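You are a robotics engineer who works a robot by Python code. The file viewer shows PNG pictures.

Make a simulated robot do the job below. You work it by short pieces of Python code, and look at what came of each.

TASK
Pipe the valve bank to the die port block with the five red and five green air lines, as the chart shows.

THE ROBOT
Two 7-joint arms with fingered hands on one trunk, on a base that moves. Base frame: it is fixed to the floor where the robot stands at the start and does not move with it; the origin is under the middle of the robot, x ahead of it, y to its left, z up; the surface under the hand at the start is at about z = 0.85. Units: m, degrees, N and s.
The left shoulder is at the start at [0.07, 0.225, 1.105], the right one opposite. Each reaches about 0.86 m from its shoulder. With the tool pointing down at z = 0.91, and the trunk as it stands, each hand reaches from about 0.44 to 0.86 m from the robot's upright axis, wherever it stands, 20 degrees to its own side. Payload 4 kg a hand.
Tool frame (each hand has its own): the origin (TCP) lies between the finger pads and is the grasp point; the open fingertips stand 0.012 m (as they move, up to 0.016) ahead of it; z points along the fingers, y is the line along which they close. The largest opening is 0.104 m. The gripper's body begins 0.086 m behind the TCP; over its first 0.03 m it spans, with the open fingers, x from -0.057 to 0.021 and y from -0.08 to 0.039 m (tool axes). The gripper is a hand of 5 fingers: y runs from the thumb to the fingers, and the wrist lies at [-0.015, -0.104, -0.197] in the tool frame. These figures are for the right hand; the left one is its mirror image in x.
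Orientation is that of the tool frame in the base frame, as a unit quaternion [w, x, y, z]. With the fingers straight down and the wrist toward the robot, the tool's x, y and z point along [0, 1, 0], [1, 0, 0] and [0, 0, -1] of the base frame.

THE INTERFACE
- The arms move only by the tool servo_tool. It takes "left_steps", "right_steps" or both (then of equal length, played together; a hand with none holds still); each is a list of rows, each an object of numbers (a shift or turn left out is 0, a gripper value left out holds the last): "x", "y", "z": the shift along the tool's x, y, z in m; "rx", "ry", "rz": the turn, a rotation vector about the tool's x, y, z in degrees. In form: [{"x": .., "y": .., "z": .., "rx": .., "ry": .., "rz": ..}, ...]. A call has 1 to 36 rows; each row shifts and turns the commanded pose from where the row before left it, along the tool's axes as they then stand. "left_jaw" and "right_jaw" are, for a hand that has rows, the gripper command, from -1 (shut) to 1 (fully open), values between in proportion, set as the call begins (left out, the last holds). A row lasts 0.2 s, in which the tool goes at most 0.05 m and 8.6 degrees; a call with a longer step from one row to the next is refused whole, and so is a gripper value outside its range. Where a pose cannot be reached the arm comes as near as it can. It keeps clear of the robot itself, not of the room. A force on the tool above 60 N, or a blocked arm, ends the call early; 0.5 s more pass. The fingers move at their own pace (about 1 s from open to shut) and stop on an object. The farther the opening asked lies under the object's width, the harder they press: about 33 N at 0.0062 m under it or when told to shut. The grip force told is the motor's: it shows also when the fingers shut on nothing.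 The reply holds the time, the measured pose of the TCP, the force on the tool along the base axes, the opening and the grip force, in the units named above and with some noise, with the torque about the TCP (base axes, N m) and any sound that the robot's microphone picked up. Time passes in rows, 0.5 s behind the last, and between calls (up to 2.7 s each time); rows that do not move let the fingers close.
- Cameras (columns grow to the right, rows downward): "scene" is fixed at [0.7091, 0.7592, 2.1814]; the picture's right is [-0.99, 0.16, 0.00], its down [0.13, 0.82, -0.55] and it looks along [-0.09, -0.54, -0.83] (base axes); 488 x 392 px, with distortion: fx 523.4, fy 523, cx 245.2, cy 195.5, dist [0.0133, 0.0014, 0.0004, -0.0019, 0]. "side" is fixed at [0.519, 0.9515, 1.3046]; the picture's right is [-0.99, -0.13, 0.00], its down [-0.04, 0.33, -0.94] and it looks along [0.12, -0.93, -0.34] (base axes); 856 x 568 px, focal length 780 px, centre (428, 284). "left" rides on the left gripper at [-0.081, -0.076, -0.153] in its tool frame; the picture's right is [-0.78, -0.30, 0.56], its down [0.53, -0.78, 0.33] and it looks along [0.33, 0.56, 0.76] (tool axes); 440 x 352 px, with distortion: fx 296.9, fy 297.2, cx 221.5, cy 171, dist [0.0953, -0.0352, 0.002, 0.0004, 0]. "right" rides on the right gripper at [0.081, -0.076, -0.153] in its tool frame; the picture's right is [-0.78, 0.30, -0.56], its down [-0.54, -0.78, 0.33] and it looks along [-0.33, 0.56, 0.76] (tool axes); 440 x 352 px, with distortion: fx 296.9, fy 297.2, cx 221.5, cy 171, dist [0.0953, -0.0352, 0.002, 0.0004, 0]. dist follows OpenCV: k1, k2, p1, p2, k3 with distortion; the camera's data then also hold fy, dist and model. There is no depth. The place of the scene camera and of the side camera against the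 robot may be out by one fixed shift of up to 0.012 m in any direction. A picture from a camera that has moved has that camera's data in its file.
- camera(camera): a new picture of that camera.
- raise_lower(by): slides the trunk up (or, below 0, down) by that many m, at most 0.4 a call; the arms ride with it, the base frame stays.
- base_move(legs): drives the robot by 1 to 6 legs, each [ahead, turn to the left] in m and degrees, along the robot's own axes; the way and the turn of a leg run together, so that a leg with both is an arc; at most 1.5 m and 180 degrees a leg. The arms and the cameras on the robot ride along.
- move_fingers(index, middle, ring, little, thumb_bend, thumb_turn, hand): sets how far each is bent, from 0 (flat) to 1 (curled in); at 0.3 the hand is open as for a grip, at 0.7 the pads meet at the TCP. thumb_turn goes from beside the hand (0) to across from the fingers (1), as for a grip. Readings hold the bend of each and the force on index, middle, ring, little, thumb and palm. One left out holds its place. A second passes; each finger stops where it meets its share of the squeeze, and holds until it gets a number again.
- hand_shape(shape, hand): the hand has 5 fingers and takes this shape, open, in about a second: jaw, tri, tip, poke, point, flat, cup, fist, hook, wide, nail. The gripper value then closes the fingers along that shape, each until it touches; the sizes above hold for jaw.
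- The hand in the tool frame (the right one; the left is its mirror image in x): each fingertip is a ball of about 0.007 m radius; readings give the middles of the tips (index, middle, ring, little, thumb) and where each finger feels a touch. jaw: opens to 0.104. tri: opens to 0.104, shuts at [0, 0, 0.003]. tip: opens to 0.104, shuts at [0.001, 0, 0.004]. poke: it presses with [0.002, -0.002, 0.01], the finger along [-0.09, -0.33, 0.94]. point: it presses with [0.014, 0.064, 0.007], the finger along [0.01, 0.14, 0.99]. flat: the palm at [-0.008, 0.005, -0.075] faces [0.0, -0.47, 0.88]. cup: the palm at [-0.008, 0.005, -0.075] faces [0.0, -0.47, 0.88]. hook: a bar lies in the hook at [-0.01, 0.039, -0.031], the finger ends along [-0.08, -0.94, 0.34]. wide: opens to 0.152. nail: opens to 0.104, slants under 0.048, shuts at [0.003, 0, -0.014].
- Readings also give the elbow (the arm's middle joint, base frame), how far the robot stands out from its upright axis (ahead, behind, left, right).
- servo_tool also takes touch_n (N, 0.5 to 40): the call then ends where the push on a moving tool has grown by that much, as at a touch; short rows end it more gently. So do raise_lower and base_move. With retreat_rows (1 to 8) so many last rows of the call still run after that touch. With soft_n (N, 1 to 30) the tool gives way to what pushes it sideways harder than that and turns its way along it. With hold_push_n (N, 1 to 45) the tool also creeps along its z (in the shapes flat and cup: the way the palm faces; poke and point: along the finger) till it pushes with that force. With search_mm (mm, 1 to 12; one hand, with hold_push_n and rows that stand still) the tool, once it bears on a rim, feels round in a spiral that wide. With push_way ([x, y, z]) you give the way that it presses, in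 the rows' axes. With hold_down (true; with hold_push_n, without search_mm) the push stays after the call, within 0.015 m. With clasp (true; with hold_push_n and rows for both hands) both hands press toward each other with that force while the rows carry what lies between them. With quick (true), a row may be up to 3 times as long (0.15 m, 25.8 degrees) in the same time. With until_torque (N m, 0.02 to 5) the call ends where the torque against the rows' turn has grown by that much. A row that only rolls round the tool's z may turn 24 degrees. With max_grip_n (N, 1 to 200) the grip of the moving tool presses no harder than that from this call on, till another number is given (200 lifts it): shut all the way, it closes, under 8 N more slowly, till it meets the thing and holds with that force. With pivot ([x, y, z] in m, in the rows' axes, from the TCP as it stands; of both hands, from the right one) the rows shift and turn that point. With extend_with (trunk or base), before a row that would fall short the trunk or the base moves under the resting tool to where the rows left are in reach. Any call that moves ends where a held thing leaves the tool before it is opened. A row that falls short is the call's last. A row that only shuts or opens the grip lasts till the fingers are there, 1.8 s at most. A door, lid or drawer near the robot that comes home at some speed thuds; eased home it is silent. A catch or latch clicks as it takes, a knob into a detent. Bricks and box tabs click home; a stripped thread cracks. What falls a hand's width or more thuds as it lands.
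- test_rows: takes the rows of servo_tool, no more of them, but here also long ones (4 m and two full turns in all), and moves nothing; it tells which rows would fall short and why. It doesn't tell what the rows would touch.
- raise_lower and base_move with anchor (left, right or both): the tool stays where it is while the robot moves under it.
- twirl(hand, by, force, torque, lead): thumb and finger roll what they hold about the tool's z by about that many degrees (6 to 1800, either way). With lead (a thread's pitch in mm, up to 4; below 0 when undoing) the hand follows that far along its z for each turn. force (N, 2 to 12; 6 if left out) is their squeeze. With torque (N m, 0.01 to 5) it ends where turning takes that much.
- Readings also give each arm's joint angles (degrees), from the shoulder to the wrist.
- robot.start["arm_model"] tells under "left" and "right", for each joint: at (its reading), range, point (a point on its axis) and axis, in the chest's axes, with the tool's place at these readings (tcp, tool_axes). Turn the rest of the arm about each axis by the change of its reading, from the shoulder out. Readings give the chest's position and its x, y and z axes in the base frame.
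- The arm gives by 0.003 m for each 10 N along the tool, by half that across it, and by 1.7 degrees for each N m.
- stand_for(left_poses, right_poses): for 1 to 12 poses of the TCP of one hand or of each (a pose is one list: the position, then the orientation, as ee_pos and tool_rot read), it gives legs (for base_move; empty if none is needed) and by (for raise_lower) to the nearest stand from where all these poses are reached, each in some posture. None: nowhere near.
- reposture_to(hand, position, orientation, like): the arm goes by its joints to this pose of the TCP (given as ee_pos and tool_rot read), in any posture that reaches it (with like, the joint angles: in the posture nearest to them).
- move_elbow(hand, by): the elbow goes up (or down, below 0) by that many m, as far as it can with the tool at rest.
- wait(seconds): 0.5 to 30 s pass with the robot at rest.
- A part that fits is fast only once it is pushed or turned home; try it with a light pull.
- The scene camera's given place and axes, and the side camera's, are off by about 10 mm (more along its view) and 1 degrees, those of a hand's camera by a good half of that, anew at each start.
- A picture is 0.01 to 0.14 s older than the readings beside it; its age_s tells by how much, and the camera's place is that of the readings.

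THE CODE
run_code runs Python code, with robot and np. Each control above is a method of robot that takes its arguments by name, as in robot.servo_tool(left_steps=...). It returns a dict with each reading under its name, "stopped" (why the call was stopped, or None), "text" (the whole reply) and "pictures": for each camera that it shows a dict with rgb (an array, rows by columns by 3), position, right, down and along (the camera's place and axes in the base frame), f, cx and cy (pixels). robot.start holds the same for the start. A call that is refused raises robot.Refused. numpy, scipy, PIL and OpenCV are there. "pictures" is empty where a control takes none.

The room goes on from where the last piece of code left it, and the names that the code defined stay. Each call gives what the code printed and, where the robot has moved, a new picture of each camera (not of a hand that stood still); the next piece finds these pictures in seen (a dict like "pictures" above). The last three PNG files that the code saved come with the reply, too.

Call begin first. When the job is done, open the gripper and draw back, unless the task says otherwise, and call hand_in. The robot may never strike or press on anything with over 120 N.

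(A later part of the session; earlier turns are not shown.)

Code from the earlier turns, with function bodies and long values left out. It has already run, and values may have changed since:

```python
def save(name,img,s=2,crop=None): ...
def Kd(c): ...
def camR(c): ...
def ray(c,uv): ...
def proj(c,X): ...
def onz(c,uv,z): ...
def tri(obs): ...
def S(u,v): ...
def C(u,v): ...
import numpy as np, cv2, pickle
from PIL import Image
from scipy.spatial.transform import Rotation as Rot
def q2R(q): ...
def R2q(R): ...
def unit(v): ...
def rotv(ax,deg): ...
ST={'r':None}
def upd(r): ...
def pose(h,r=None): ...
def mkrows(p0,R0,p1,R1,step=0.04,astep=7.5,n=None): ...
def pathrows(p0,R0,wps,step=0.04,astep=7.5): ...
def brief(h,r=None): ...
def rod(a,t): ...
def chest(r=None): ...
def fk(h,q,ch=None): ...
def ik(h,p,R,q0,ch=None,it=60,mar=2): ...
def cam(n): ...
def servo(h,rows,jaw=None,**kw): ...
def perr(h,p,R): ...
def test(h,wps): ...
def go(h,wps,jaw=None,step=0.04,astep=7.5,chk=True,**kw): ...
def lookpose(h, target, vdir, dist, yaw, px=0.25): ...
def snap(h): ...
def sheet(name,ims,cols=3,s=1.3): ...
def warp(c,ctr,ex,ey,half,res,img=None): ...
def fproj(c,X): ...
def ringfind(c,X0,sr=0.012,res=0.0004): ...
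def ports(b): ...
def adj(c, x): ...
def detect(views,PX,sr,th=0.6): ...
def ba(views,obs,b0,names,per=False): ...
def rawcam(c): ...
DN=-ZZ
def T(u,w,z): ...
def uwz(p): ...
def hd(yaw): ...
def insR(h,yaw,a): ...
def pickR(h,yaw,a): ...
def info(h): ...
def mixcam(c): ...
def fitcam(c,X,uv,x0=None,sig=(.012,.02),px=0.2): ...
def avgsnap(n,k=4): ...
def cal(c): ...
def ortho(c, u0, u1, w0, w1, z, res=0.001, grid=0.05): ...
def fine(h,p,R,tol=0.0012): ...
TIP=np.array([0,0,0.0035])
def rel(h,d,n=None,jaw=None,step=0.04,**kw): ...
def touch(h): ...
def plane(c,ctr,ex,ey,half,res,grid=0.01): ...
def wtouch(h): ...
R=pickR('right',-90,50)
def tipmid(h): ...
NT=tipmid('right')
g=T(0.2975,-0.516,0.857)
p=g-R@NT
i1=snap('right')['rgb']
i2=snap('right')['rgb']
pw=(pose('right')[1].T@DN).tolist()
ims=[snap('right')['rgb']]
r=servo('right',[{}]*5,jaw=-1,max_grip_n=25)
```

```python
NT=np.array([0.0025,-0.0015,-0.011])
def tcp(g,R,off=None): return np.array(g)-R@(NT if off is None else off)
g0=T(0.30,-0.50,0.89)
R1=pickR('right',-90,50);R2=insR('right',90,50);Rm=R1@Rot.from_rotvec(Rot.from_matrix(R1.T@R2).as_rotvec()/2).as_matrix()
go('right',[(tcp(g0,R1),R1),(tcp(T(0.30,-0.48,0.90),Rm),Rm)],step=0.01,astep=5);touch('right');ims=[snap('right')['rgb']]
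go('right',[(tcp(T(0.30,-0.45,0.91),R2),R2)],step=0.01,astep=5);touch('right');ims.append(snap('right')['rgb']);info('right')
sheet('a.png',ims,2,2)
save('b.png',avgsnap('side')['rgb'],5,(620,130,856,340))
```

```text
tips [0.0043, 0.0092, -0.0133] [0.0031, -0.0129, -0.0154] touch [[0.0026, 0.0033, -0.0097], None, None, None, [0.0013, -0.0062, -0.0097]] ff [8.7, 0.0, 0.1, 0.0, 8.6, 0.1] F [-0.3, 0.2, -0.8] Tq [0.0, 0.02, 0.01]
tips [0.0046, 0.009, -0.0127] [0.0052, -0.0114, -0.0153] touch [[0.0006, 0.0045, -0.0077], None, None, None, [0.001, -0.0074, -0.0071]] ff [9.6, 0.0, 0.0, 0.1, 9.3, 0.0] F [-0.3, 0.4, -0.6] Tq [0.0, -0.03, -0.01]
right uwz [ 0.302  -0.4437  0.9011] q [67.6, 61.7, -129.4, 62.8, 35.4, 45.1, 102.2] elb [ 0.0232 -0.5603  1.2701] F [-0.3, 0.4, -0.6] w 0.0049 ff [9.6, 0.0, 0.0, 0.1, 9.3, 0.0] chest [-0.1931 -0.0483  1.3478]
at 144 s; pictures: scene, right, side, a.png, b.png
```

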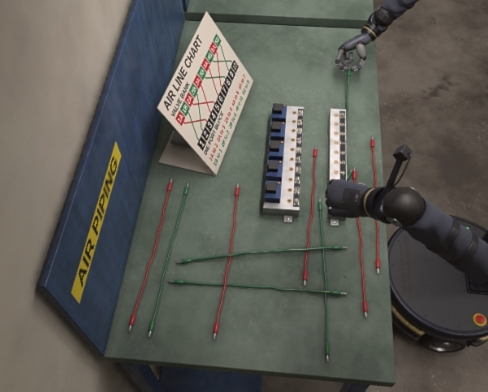

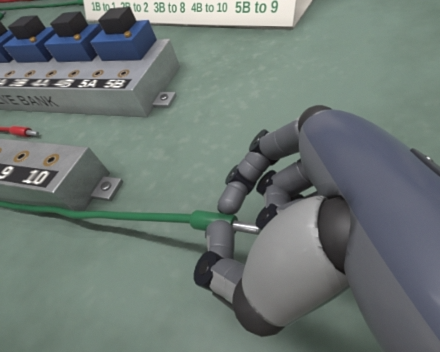

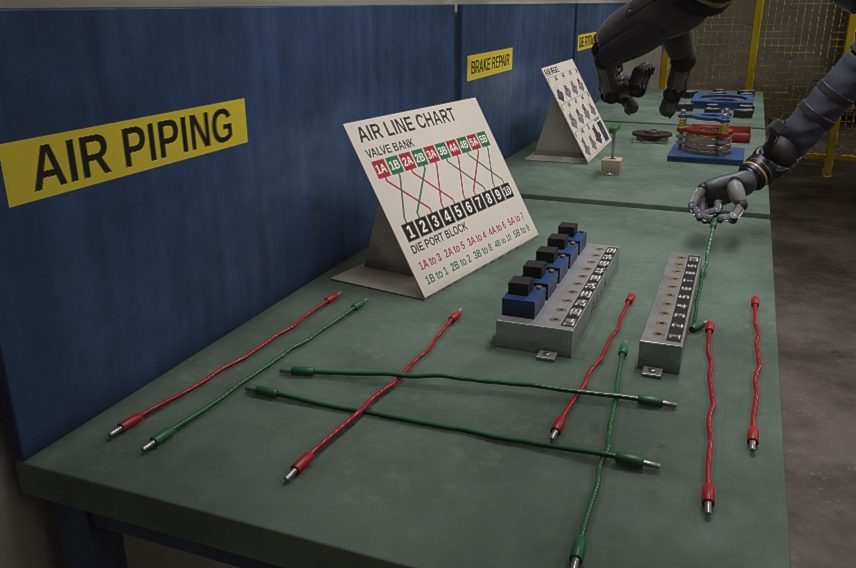

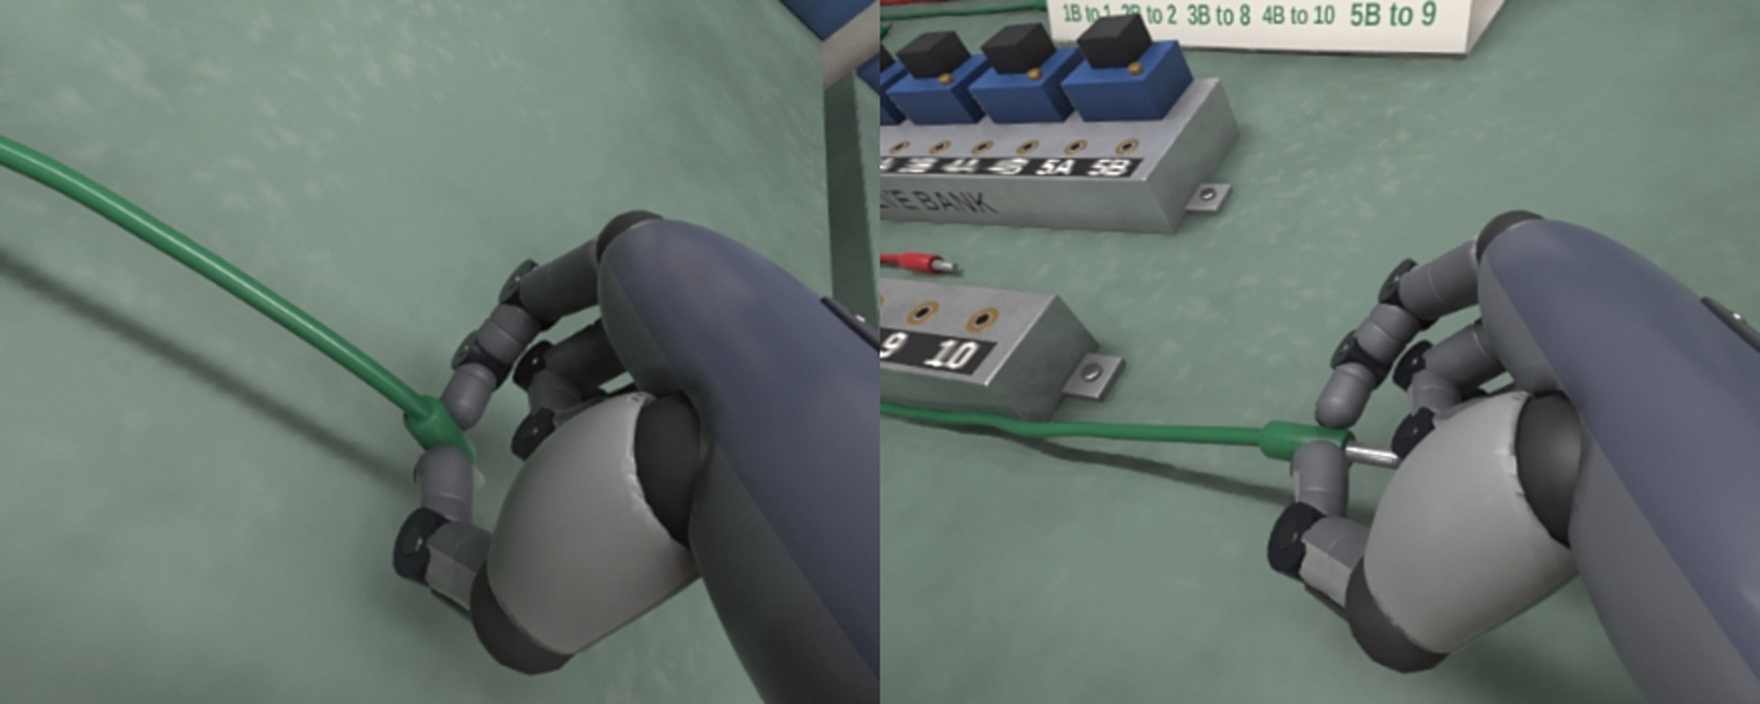

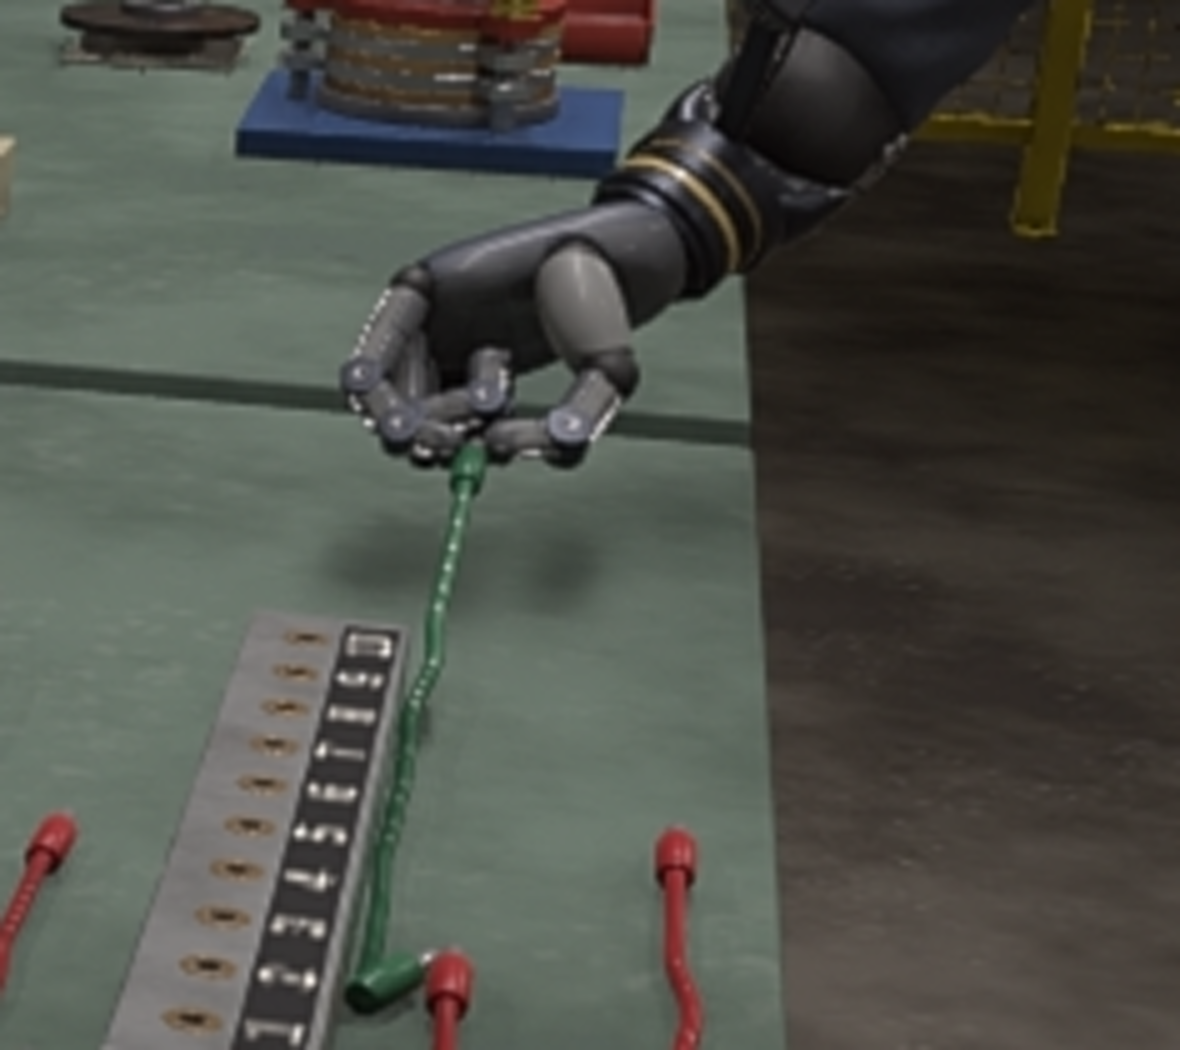

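```python
R=pickR('right',-90,90)
go('right',[(tcp(T(0.30,-0.49,0.875),R),R)],step=0.01,astep=5);touch('right');ims=[snap('right')['rgb']]
r=servo('right',mkrows(*pose('right'),pose('right')[0]+[0,0,-0.025],R,0.002),touch_n=2.0);touch('right');wtouch('right');ims.append(snap('right')['rgb'])
servo('right',[{}]*4,jaw=-0.55);rel('right',[0,0,0.04],n=3)
c1=cal(snap('right'));ims.append(c1['rgb'])
sheet('b.png',ims,3,1.4)
Image.fromarray(ortho(c1,0.26,0.34,-0.55,-0.43,0.856,0.0002,0.01)).save('a.png')
```

```text
tips [0.0046, 0.009, -0.0127] [0.0019, -0.0119, -0.015] touch [[0.0014, 0.0055, -0.0064], None, None, None, [-0.0009, -0.0068, -0.0082]] ff [9.6, 0.1, 0.0, 0.0, 9.0, 0.0] F [-0.5, 0.4, -0.4] Tq [0.02, 0.01, -0.02]
STOPPED: stopped in row 7 (right hand): the held thing left the tool; the commanded pose is now the measured one
tips [0.0049, 0.0052, -0.0128] [0.0015, -0.0066, -0.0156] touch None ff [0.0, 0.1, 0.0, 0.0, 0.1, 0.0] F [0.6, -0.1, 2.3] Tq [0.03, -0.01, -0.01]
  tips uwz [ 0.3047 -0.4862  0.8669] [ 0.2929 -0.4895  0.8697] touch None
at 151 s; pictures: scene, right, side, b.png, a.png
```

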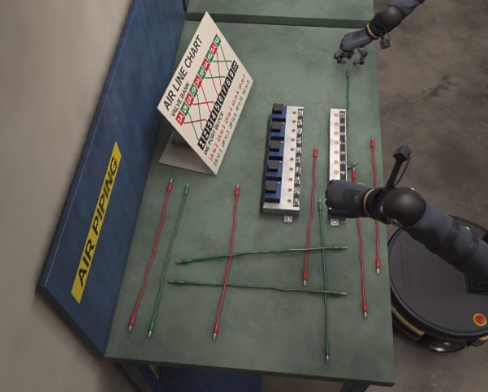

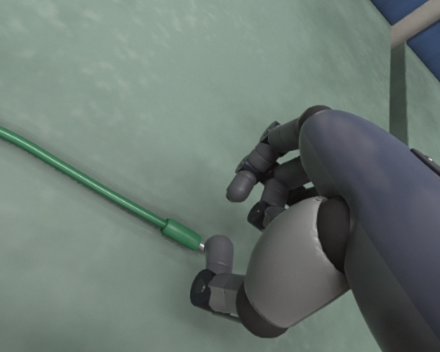

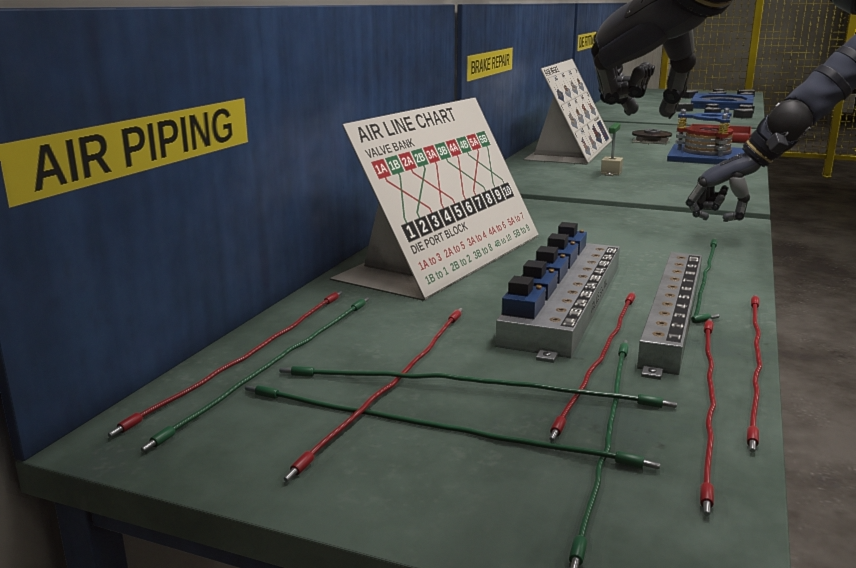

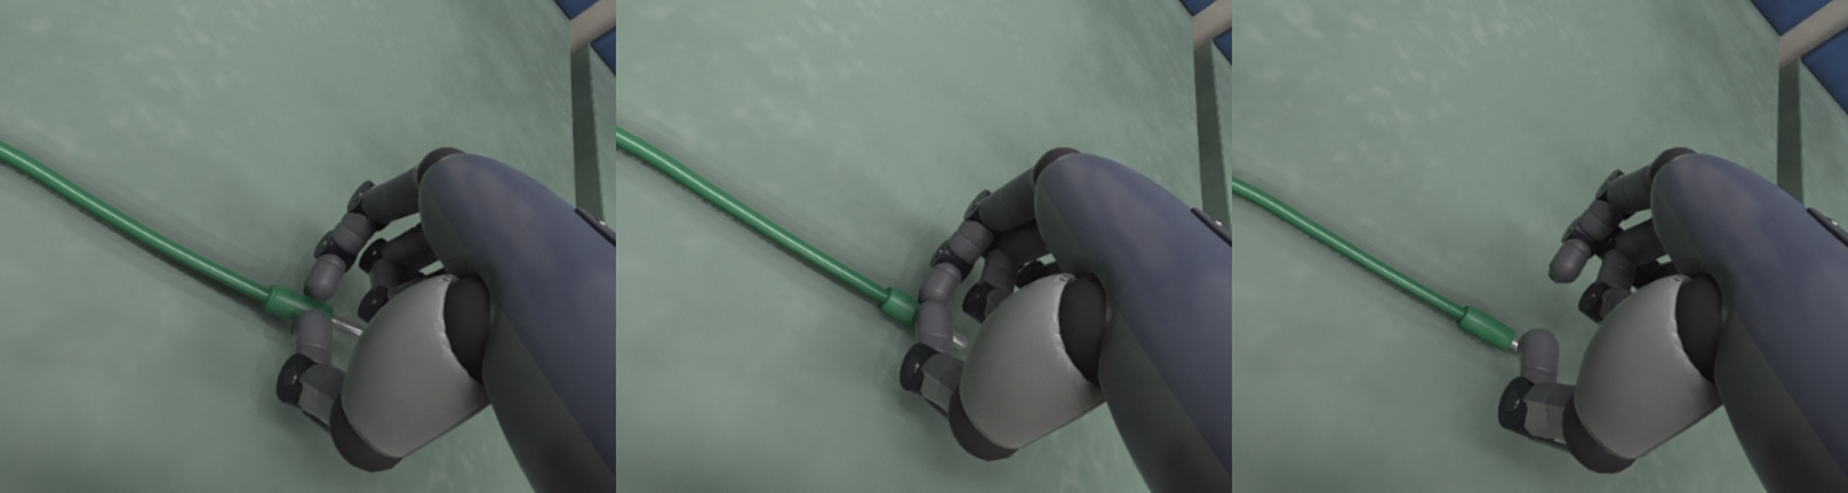

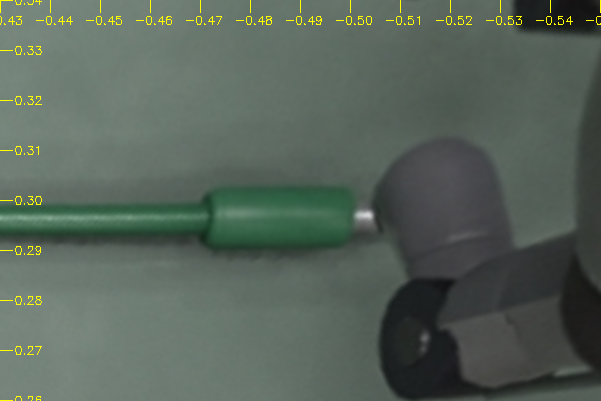

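```python
def crop(h,c=None):
    im=(c or snap(h))['rgb'];return im[150:290,150:300] if h=='right' else im[160:300,130:280]
NT=np.array([0.002,0,-0.0135]);g=T(0.2965,-0.484,0.857);p=tcp(g,R)
go('right',[(p+[0,0,0.012],R)],step=0.02);fine('right',p+[0,0,0.012],R)
r=servo('right',mkrows(*pose('right'),p+[0,0,-0.006],R,0.002),touch_n=2.0);touch('right')
r=servo('right',[{}]*4,hold_push_n=3);touch('right');wtouch('right');ims=[crop('right')]
r=servo('right',[{}]*6,jaw=-1,max_grip_n=5,hold_push_n=3);touch('right');wtouch('right');ims.append(crop('right'))
rel('right',[0,0,0.016],n=2);touch('right');ims.append(crop('right'))
upd(robot.wait(seconds=6));touch('right');ims.append(crop('right'))
r=servo('right',[{}]*5,jaw=-1,max_grip_n=25);touch('right');ims.append(crop('right'))
upd(robot.wait(seconds=10));touch('right');ims.append(crop('right'))
sheet('a.png',ims,3,4)
```

```text
STOPPED: stopped in row 9 (right hand): the force on the tool changed by as much as was asked; the commanded pose now lies on the row's line, as far along as the tool got
tips [0.0025, 0.0188, -0.0135] [0.003, -0.0189, -0.0158] touch [[0.0055, 0.0148, -0.007], None, None, None, None] ff [0.8, 0.0, 0.0, 0.0, 0.0, 0.1] F [-0.1, 0.4, 0.7] Tq [-0.03, 0.01, 0.01]
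tips [0.0032, 0.0176, -0.0145] [0.003, -0.0189, -0.0158] touch [[0.0064, 0.0149, -0.0074], None, None, None, None] ff [2.5, 0.0, 0.0, 0.0, 0.0, 0.0] F [0.32, -0.19, 1.97] Tq [0.01, -0.08, 0.01]
  tips uwz [ 0.3133 -0.4824  0.8575] [ 0.2768 -0.4827  0.8587] touch [array([ 0.3106, -0.4792,  0.8504]), None, None, None, None]
tips [0.0039, 0.0089, -0.0144] [0.0029, -0.0127, -0.015] touch [[0.0044, 0.0086, -0.0107], None, None, None, [0.0032, -0.0071, -0.0144]] ff [7.1, 0.0, 0.0, 0.0, 4.7, 0.0] F [0.94, -0.41, 3.07] Tq [0.03, -0.03, 0.02]
  tips uwz [ 0.3045 -0.483   0.8569] [ 0.2829 -0.4841  0.8575] touch [array([ 0.3042, -0.4825,  0.8532]), None, None, None, array([ 0.2885, -0.4837,  0.8569])]
tips [0.0036, 0.0096, -0.0135] [0.0029, -0.0127, -0.015] touch [[0.003, 0.004, -0.0117], None, None, None, [0.0028, -0.0064, -0.014]] ff [3.8, 0.0, 0.0, 0.0, 4.0, 0.0] F [0.2, 0.5, 0.5] Tq [0.04, 0.06, -0.01]
tips [0.0045, 0.0096, -0.0138] [0.0026, -0.0132, -0.0153] touch [[0.0032, 0.0036, -0.0124], None, None, None, [0.0023, -0.0083, -0.0136]] ff [4.1, 0.0, 0.0, 0.1, 4.5, 0.1] F [0.02, -0.05, -0.2] Tq [0.0, -0.01, 0.03]
tips [0.0047, 0.0091, -0.0131] [0.0032, -0.0112, -0.0162] touch [[0.0024, 0.0053, -0.0116], None, None, None, [0.0027, -0.0062, -0.0141]] ff [22.2, 0.1, 0.0, 0.0, 21.9, 0.1] F [-0.24, 0.01, -0.09] Tq [-0.01, -0.02, 0.03]
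tips [0.0039, 0.0081, -0.0138] [0.0042, -0.012, -0.0146] touch [[0.0019, 0.0048, -0.0121], None, None, None, [0.0024, -0.0065, -0.0138]] ff [23.4, 0.0, 0.1, 0.0, 22.3, 0.0] F [-0.05, -0.13, -0.08] Tq [0.0, -0.01, 0.01]
at 175 s; pictures: scene, right, side, a.png
```

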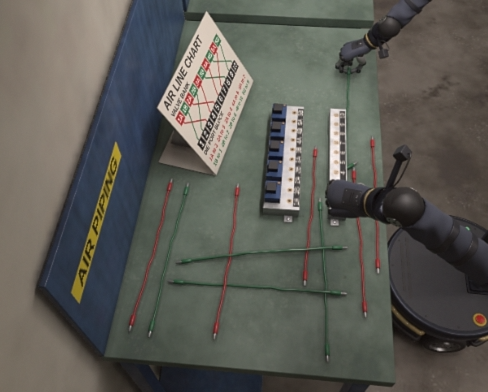

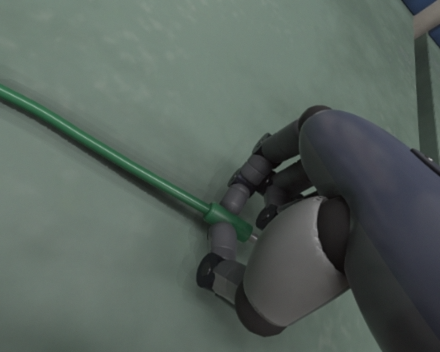

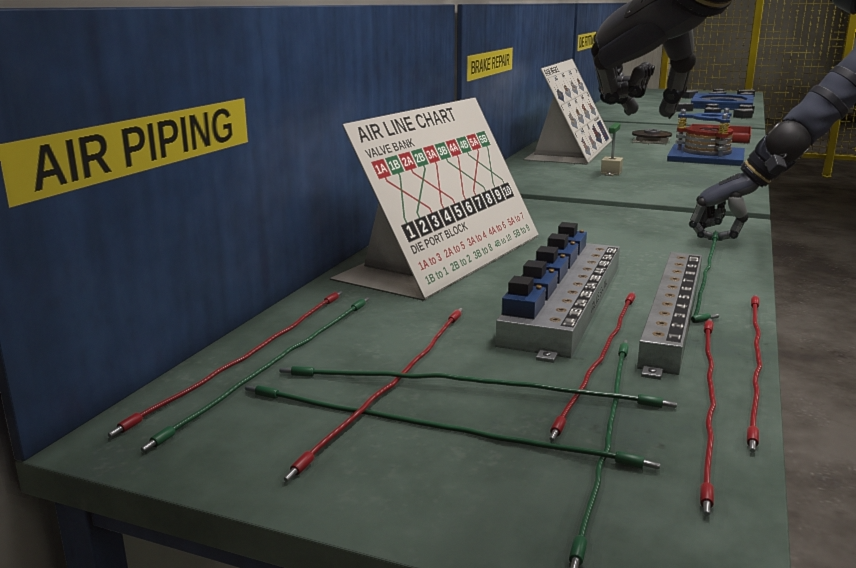

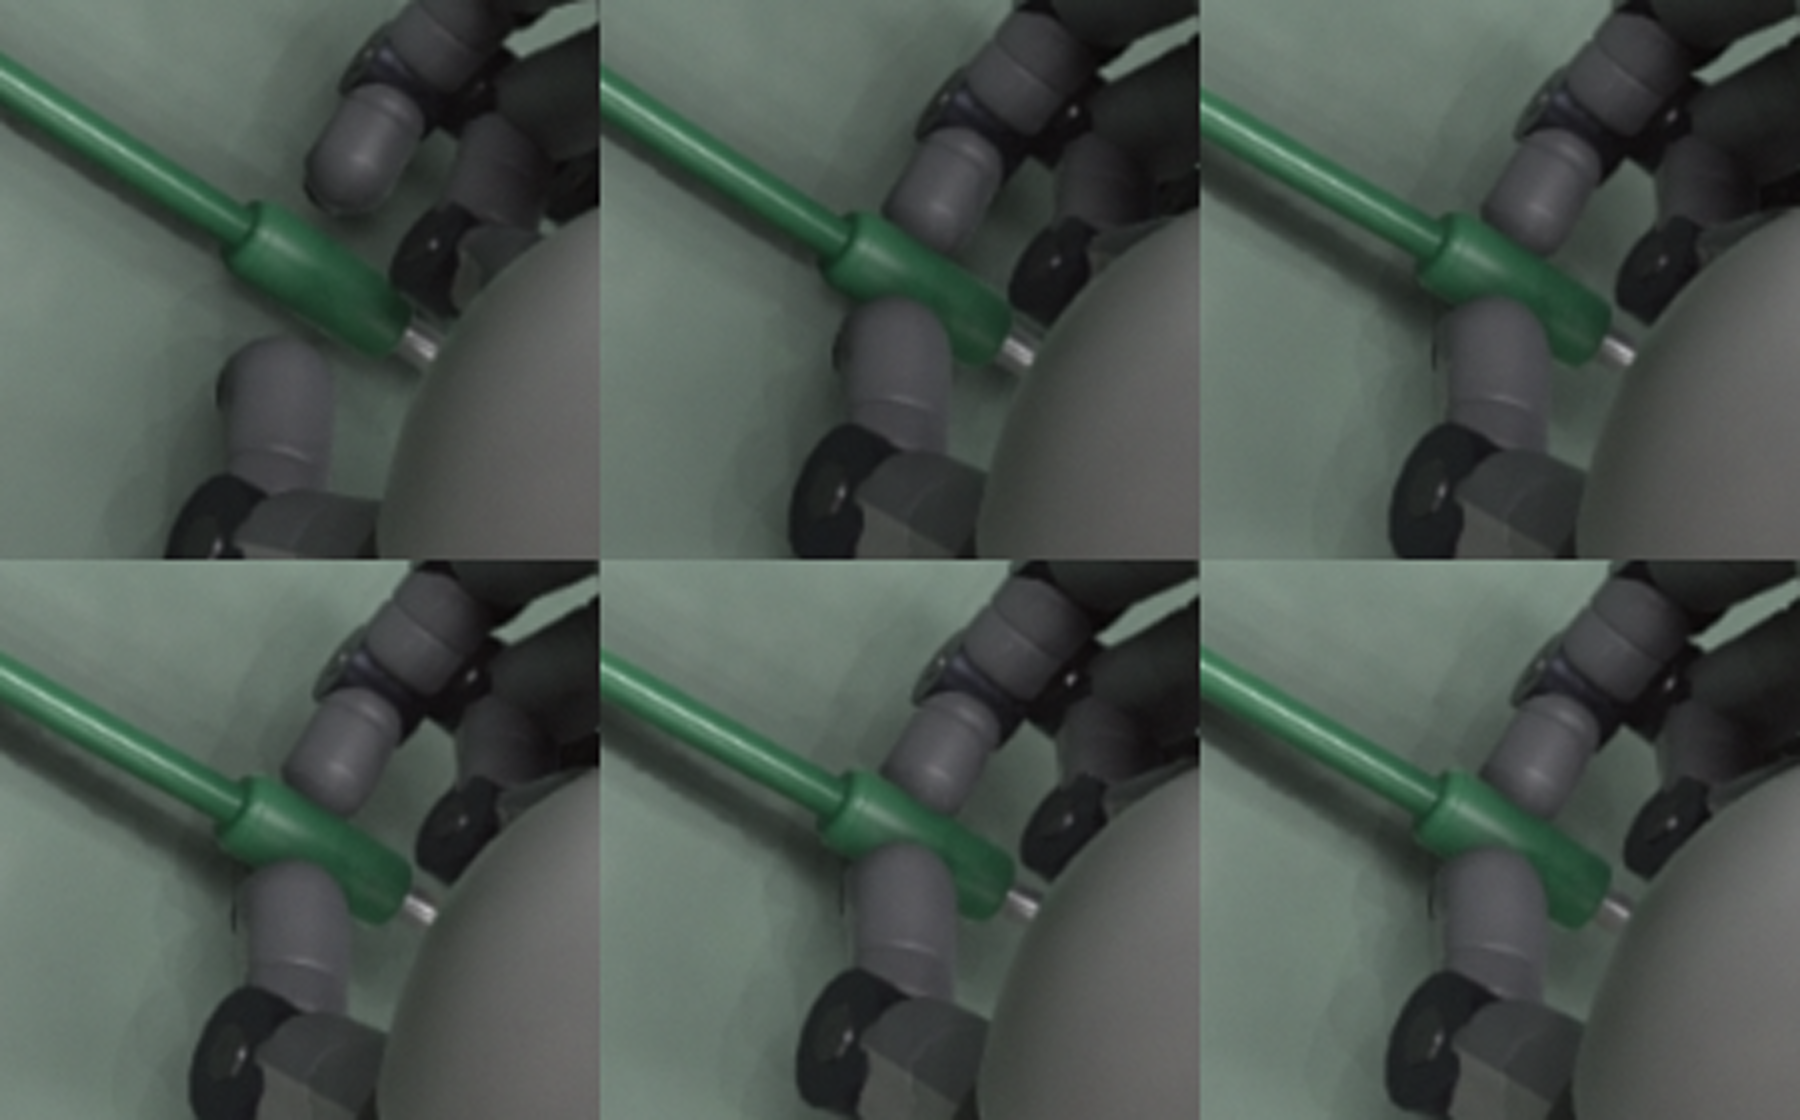

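```python
ims=[]
R0=pickR('right',-90,90)
for a_,gz in((130,0.90),(150,0.94),(90,0.93),(60,0.96)):
    R=pickR('right',-90,a_)
    go('right',[(tcp(T(0.297,-0.478,gz),R),R)],step=0.01,astep=5);upd(robot.wait(seconds=2));touch('right');ims.append(crop('right'))
    if a_==150: save('b.png',snap('side')['rgb'],5,(620,130,856,340))
sheet('a.png',ims,4,3)
```

```text
tips [0.0039, 0.0081, -0.0138] [0.0036, -0.0128, -0.0152] touch [[0.0015, 0.0038, -0.0114], None, None, None, [0.003, -0.0071, -0.0145]] ff [23.1, 0.0, 0.0, 0.1, 22.5, 0.0] F [-0.07, -0.01, -0.4] Tq [-0.01, 0.0, -0.02]
tips [0.0039, 0.0081, -0.0138] [0.0019, -0.0123, -0.015] touch [[0.0027, 0.0029, -0.0102], None, None, None, [0.002, -0.0071, -0.014]] ff [23.3, 0.1, 0.1, 0.1, 22.8, 0.1] F [-0.12, -0.16, -0.23] Tq [-0.03, -0.03, -0.02]
tips [0.0039, 0.0081, -0.0138] [0.0019, -0.0123, -0.015] touch [[0.0018, 0.0031, -0.0107], None, None, None, [0.0018, -0.0075, -0.0134]] ff [23.7, 0.0, 0.0, 0.1, 22.5, 0.0] F [-0.06, 0.01, -0.21] Tq [-0.01, -0.01, 0.0]
tips [0.0039, 0.0081, -0.0138] [0.0029, -0.012, -0.0162] touch [[0.0014, 0.0027, -0.0111], None, None, None, [0.0033, -0.0075, -0.0142]] ff [23.9, 0.0, 0.1, 0.1, 22.6, 0.1] F [-0.04, 0.16, -0.41] Tq [0.0, 0.03, 0.0]
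at 193 s; pictures: scene, right, side, b.png, a.png
```

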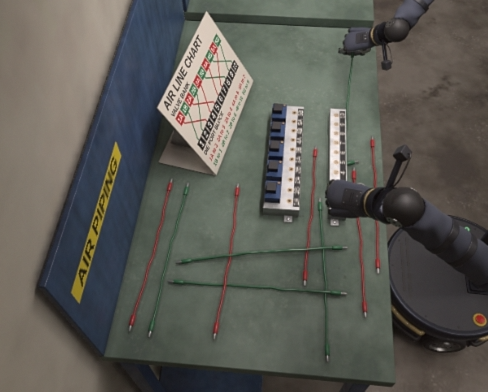

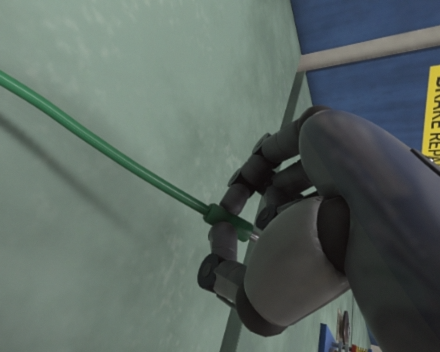

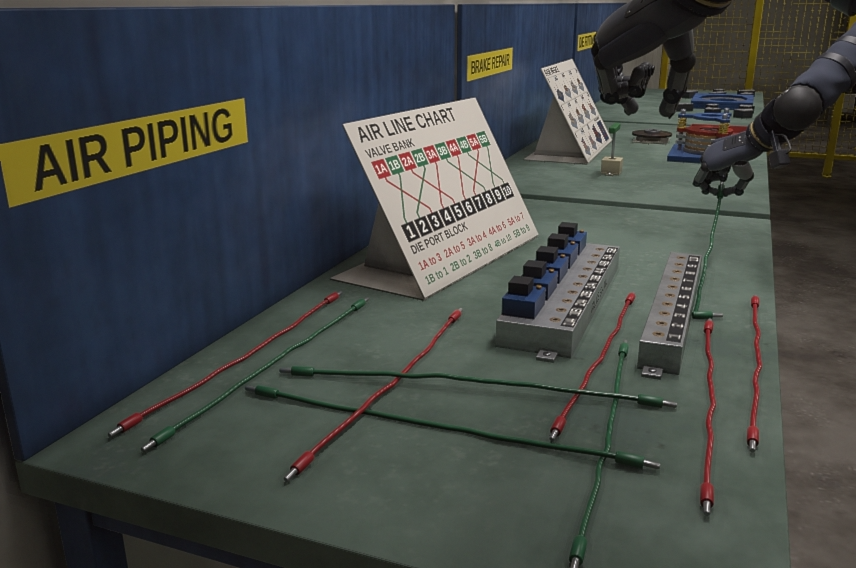

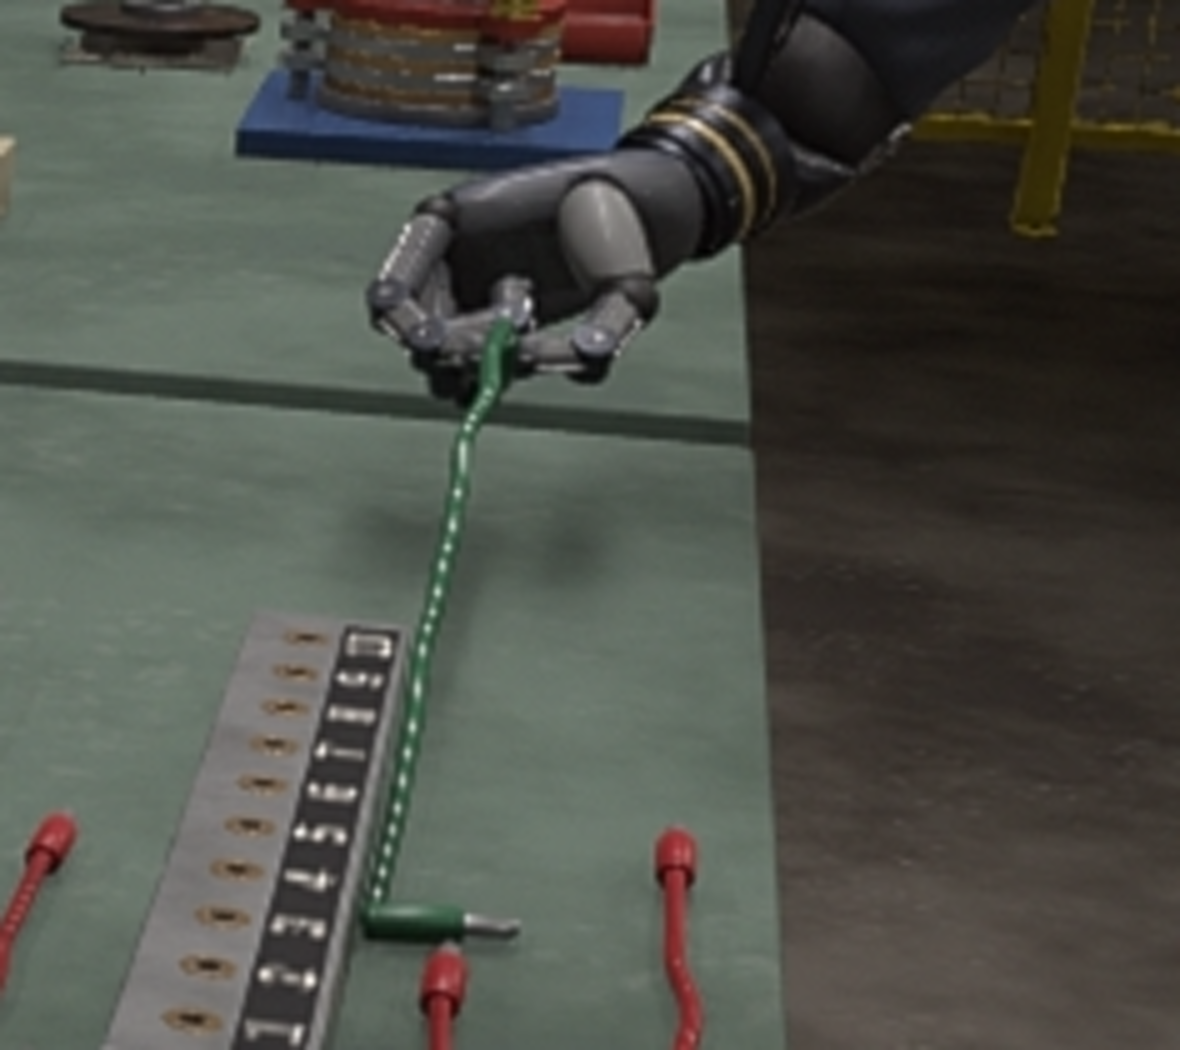

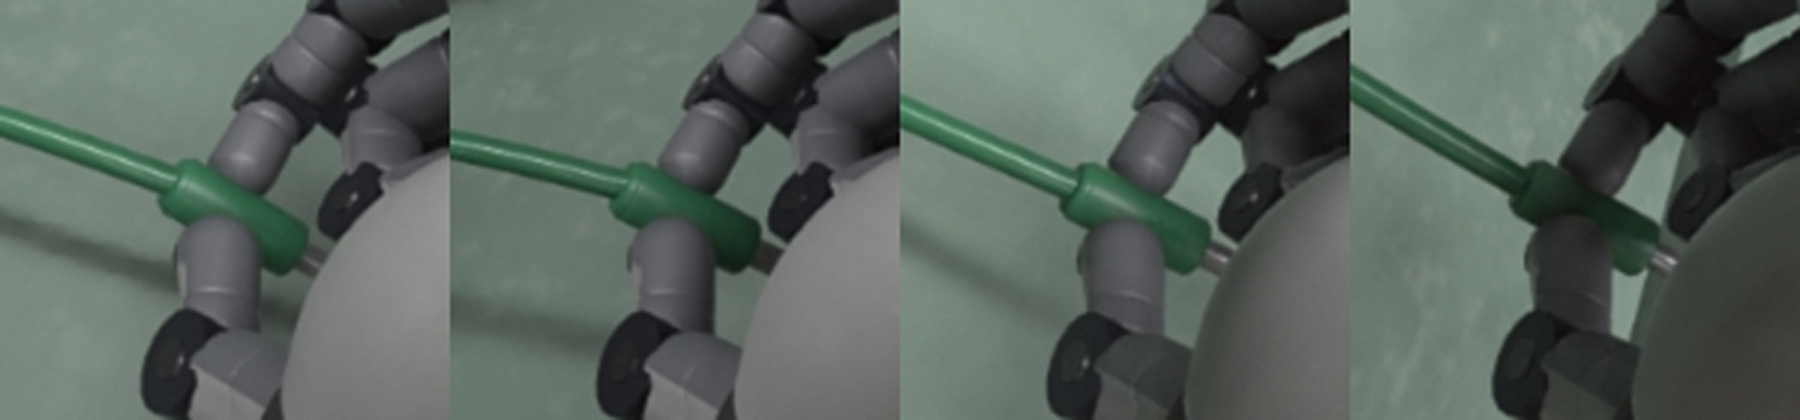

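```python
info('right');info('left')
for e_,a_ in((-90,60),(-45,50),(-20,40),(0,30),(0,45),(20,30)):
    R=pickR('right',e_,a_)
    wps=[(tcp(T(0.30,-0.40,1.10),pickR('right',-70,60)),pickR('right',-70,60)),(tcp(T(0.33,-0.22,1.28),R),R),(tcp(T(0.38,-0.08,1.42),R),R)]
    q,e,pts=ik('right',*wps[-1],ST['r']['right_joint angles'])
    print(e_,a_,np.round(q),round(e,4),test('right',wps).split('\n')[0][:220])
```

```text
right uwz [ 0.2967 -0.4845  0.949 ] q [82.0, 67.3, -121.7, 109.4, 16.3, -61.2, 68.9] elb [ 0.0077 -0.5715  1.3117] F [-0.4, -0.2, -0.8] w 0.0053 ff [23.9, 0.0, 0.1, 0.1, 22.6, 0.1] chest [-0.1924 -0.048   1.3391]
left uwz [0.3613 0.2488 1.1984] q [41.5, 59.9, -19.5, 98.6, 87.3, -74.4, 22.1] elb [0.0109 0.4582 1.2226] F [0.2, 0.7, -0.5] w 0.0189 ff [0.0, 0.0, 0.0, 0.1, 0.0, 0.1] chest [-0.1924 -0.048   1.3391]
-90 60 [ 122.    4.  -90.   71.   72. -108.   47.] 0.0 every row is in reach
-45 50 [123.  20. -90.  93.  73. -81.  17.] 0.0 every row is in reach
-20 40 [125.  30. -94. 103.  74. -59.  -3.] 0.0 every row is in reach
0 30 [ 131.   37. -107.  108.   80.  -33.  -22.] 0.0 every row is in reach
0 45 [127.  34. -99.  97. 104. -45. -38.] 0.0002 every row is in reach
20 30 [ 123.   41. -101.  100.  123.  -31.  -78.] 0.0 every row is in reach
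at 193 s; pictures: scene, side
```

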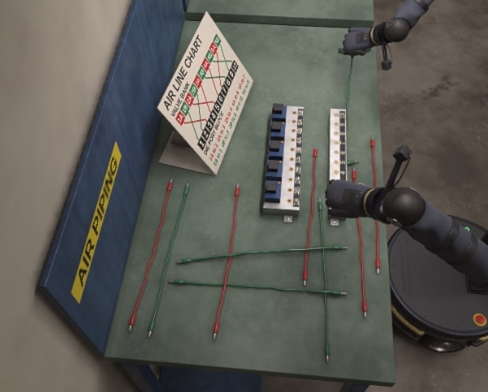

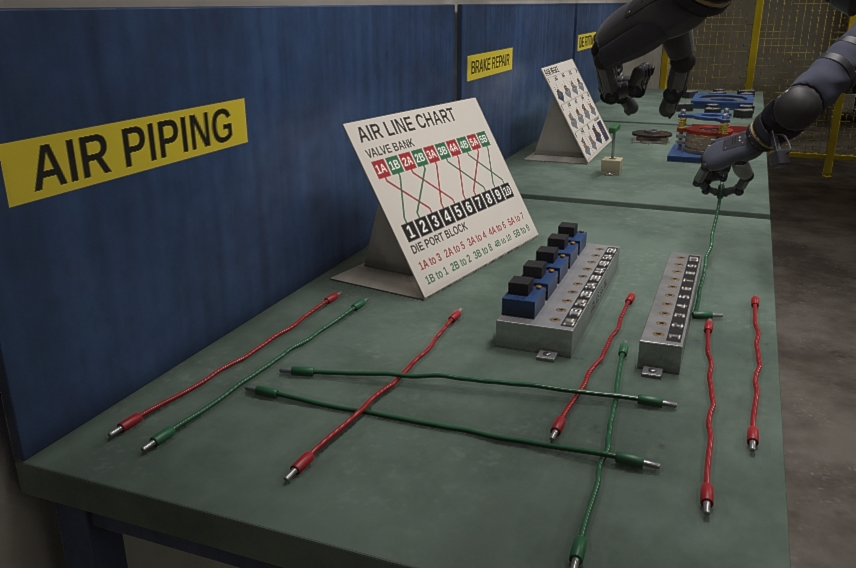

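```python
ims=[]
for g,R in((T(0.30,-0.42,1.08),pickR('right',-80,58)),(T(0.30,-0.30,1.20),pickR('right',-60,50)),(T(0.30,-0.16,1.29),pickR('right',-40,45)),(T(0.31,-0.12,1.38),pickR('right',-30,40)),(T(0.38,-0.08,1.42),pickR('right',-20,40))):
    r=go('right',[(tcp(g,R),R)],step=0.012,astep=4);touch('right');ims.append(snap('side')['rgb'][0:400,500:856])
    if r['stopped'] or r['right_finger forces'][0]<15: break
upd(robot.wait(seconds=2))
sheet('a.png',ims,5,1)
```

```text
tips [0.0039, 0.0081, -0.0138] [0.0029, -0.012, -0.0162] touch [[0.0023, 0.0024, -0.0117], None, None, None, [0.0034, -0.0076, -0.0139]] ff [23.8, 0.0, 0.0, 0.1, 22.4, 0.0] F [-0.1, 0.1, -0.6] Tq [-0.05, 0.01, 0.02]
tips [0.0039, 0.0081, -0.0138] [0.0029, -0.012, -0.0162] touch [[0.0012, 0.0034, -0.0108], None, None, None, [0.0035, -0.0072, -0.0133]] ff [23.7, 0.0, 0.1, 0.1, 22.6, 0.0] F [0.0, 0.2, -1.2] Tq [-0.01, 0.0, 0.01]
tips [0.0039, 0.0081, -0.0138] [0.0029, -0.012, -0.0162] touch [[0.0026, 0.0031, -0.0109], None, None, None, [0.003, -0.0067, -0.0141]] ff [23.5, 0.0, 0.1, 0.0, 22.3, 0.0] F [0.1, 0.6, -0.7] Tq [-0.03, -0.02, 0.01]
tips [0.0039, 0.0081, -0.0138] [0.0029, -0.012, -0.0162] touch [[0.0024, 0.0025, -0.0108], None, None, None, [0.003, -0.0067, -0.0146]] ff [23.5, 0.0, 0.0, 0.0, 22.5, 0.0] F [-0.4, -0.3, -0.9] Tq [-0.02, 0.02, -0.01]
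tips [0.0039, 0.0081, -0.0138] [0.0029, -0.012, -0.0162] touch [[0.0023, 0.0029, -0.0106], None, None, None, [0.0028, -0.007, -0.0136]] ff [23.5, 0.0, 0.1, 0.1, 22.4, 0.2] F [-0.3, 0.4, -0.9] Tq [0.01, 0.0, 0.02]
at 211 s; pictures: scene, right, side, a.png
```

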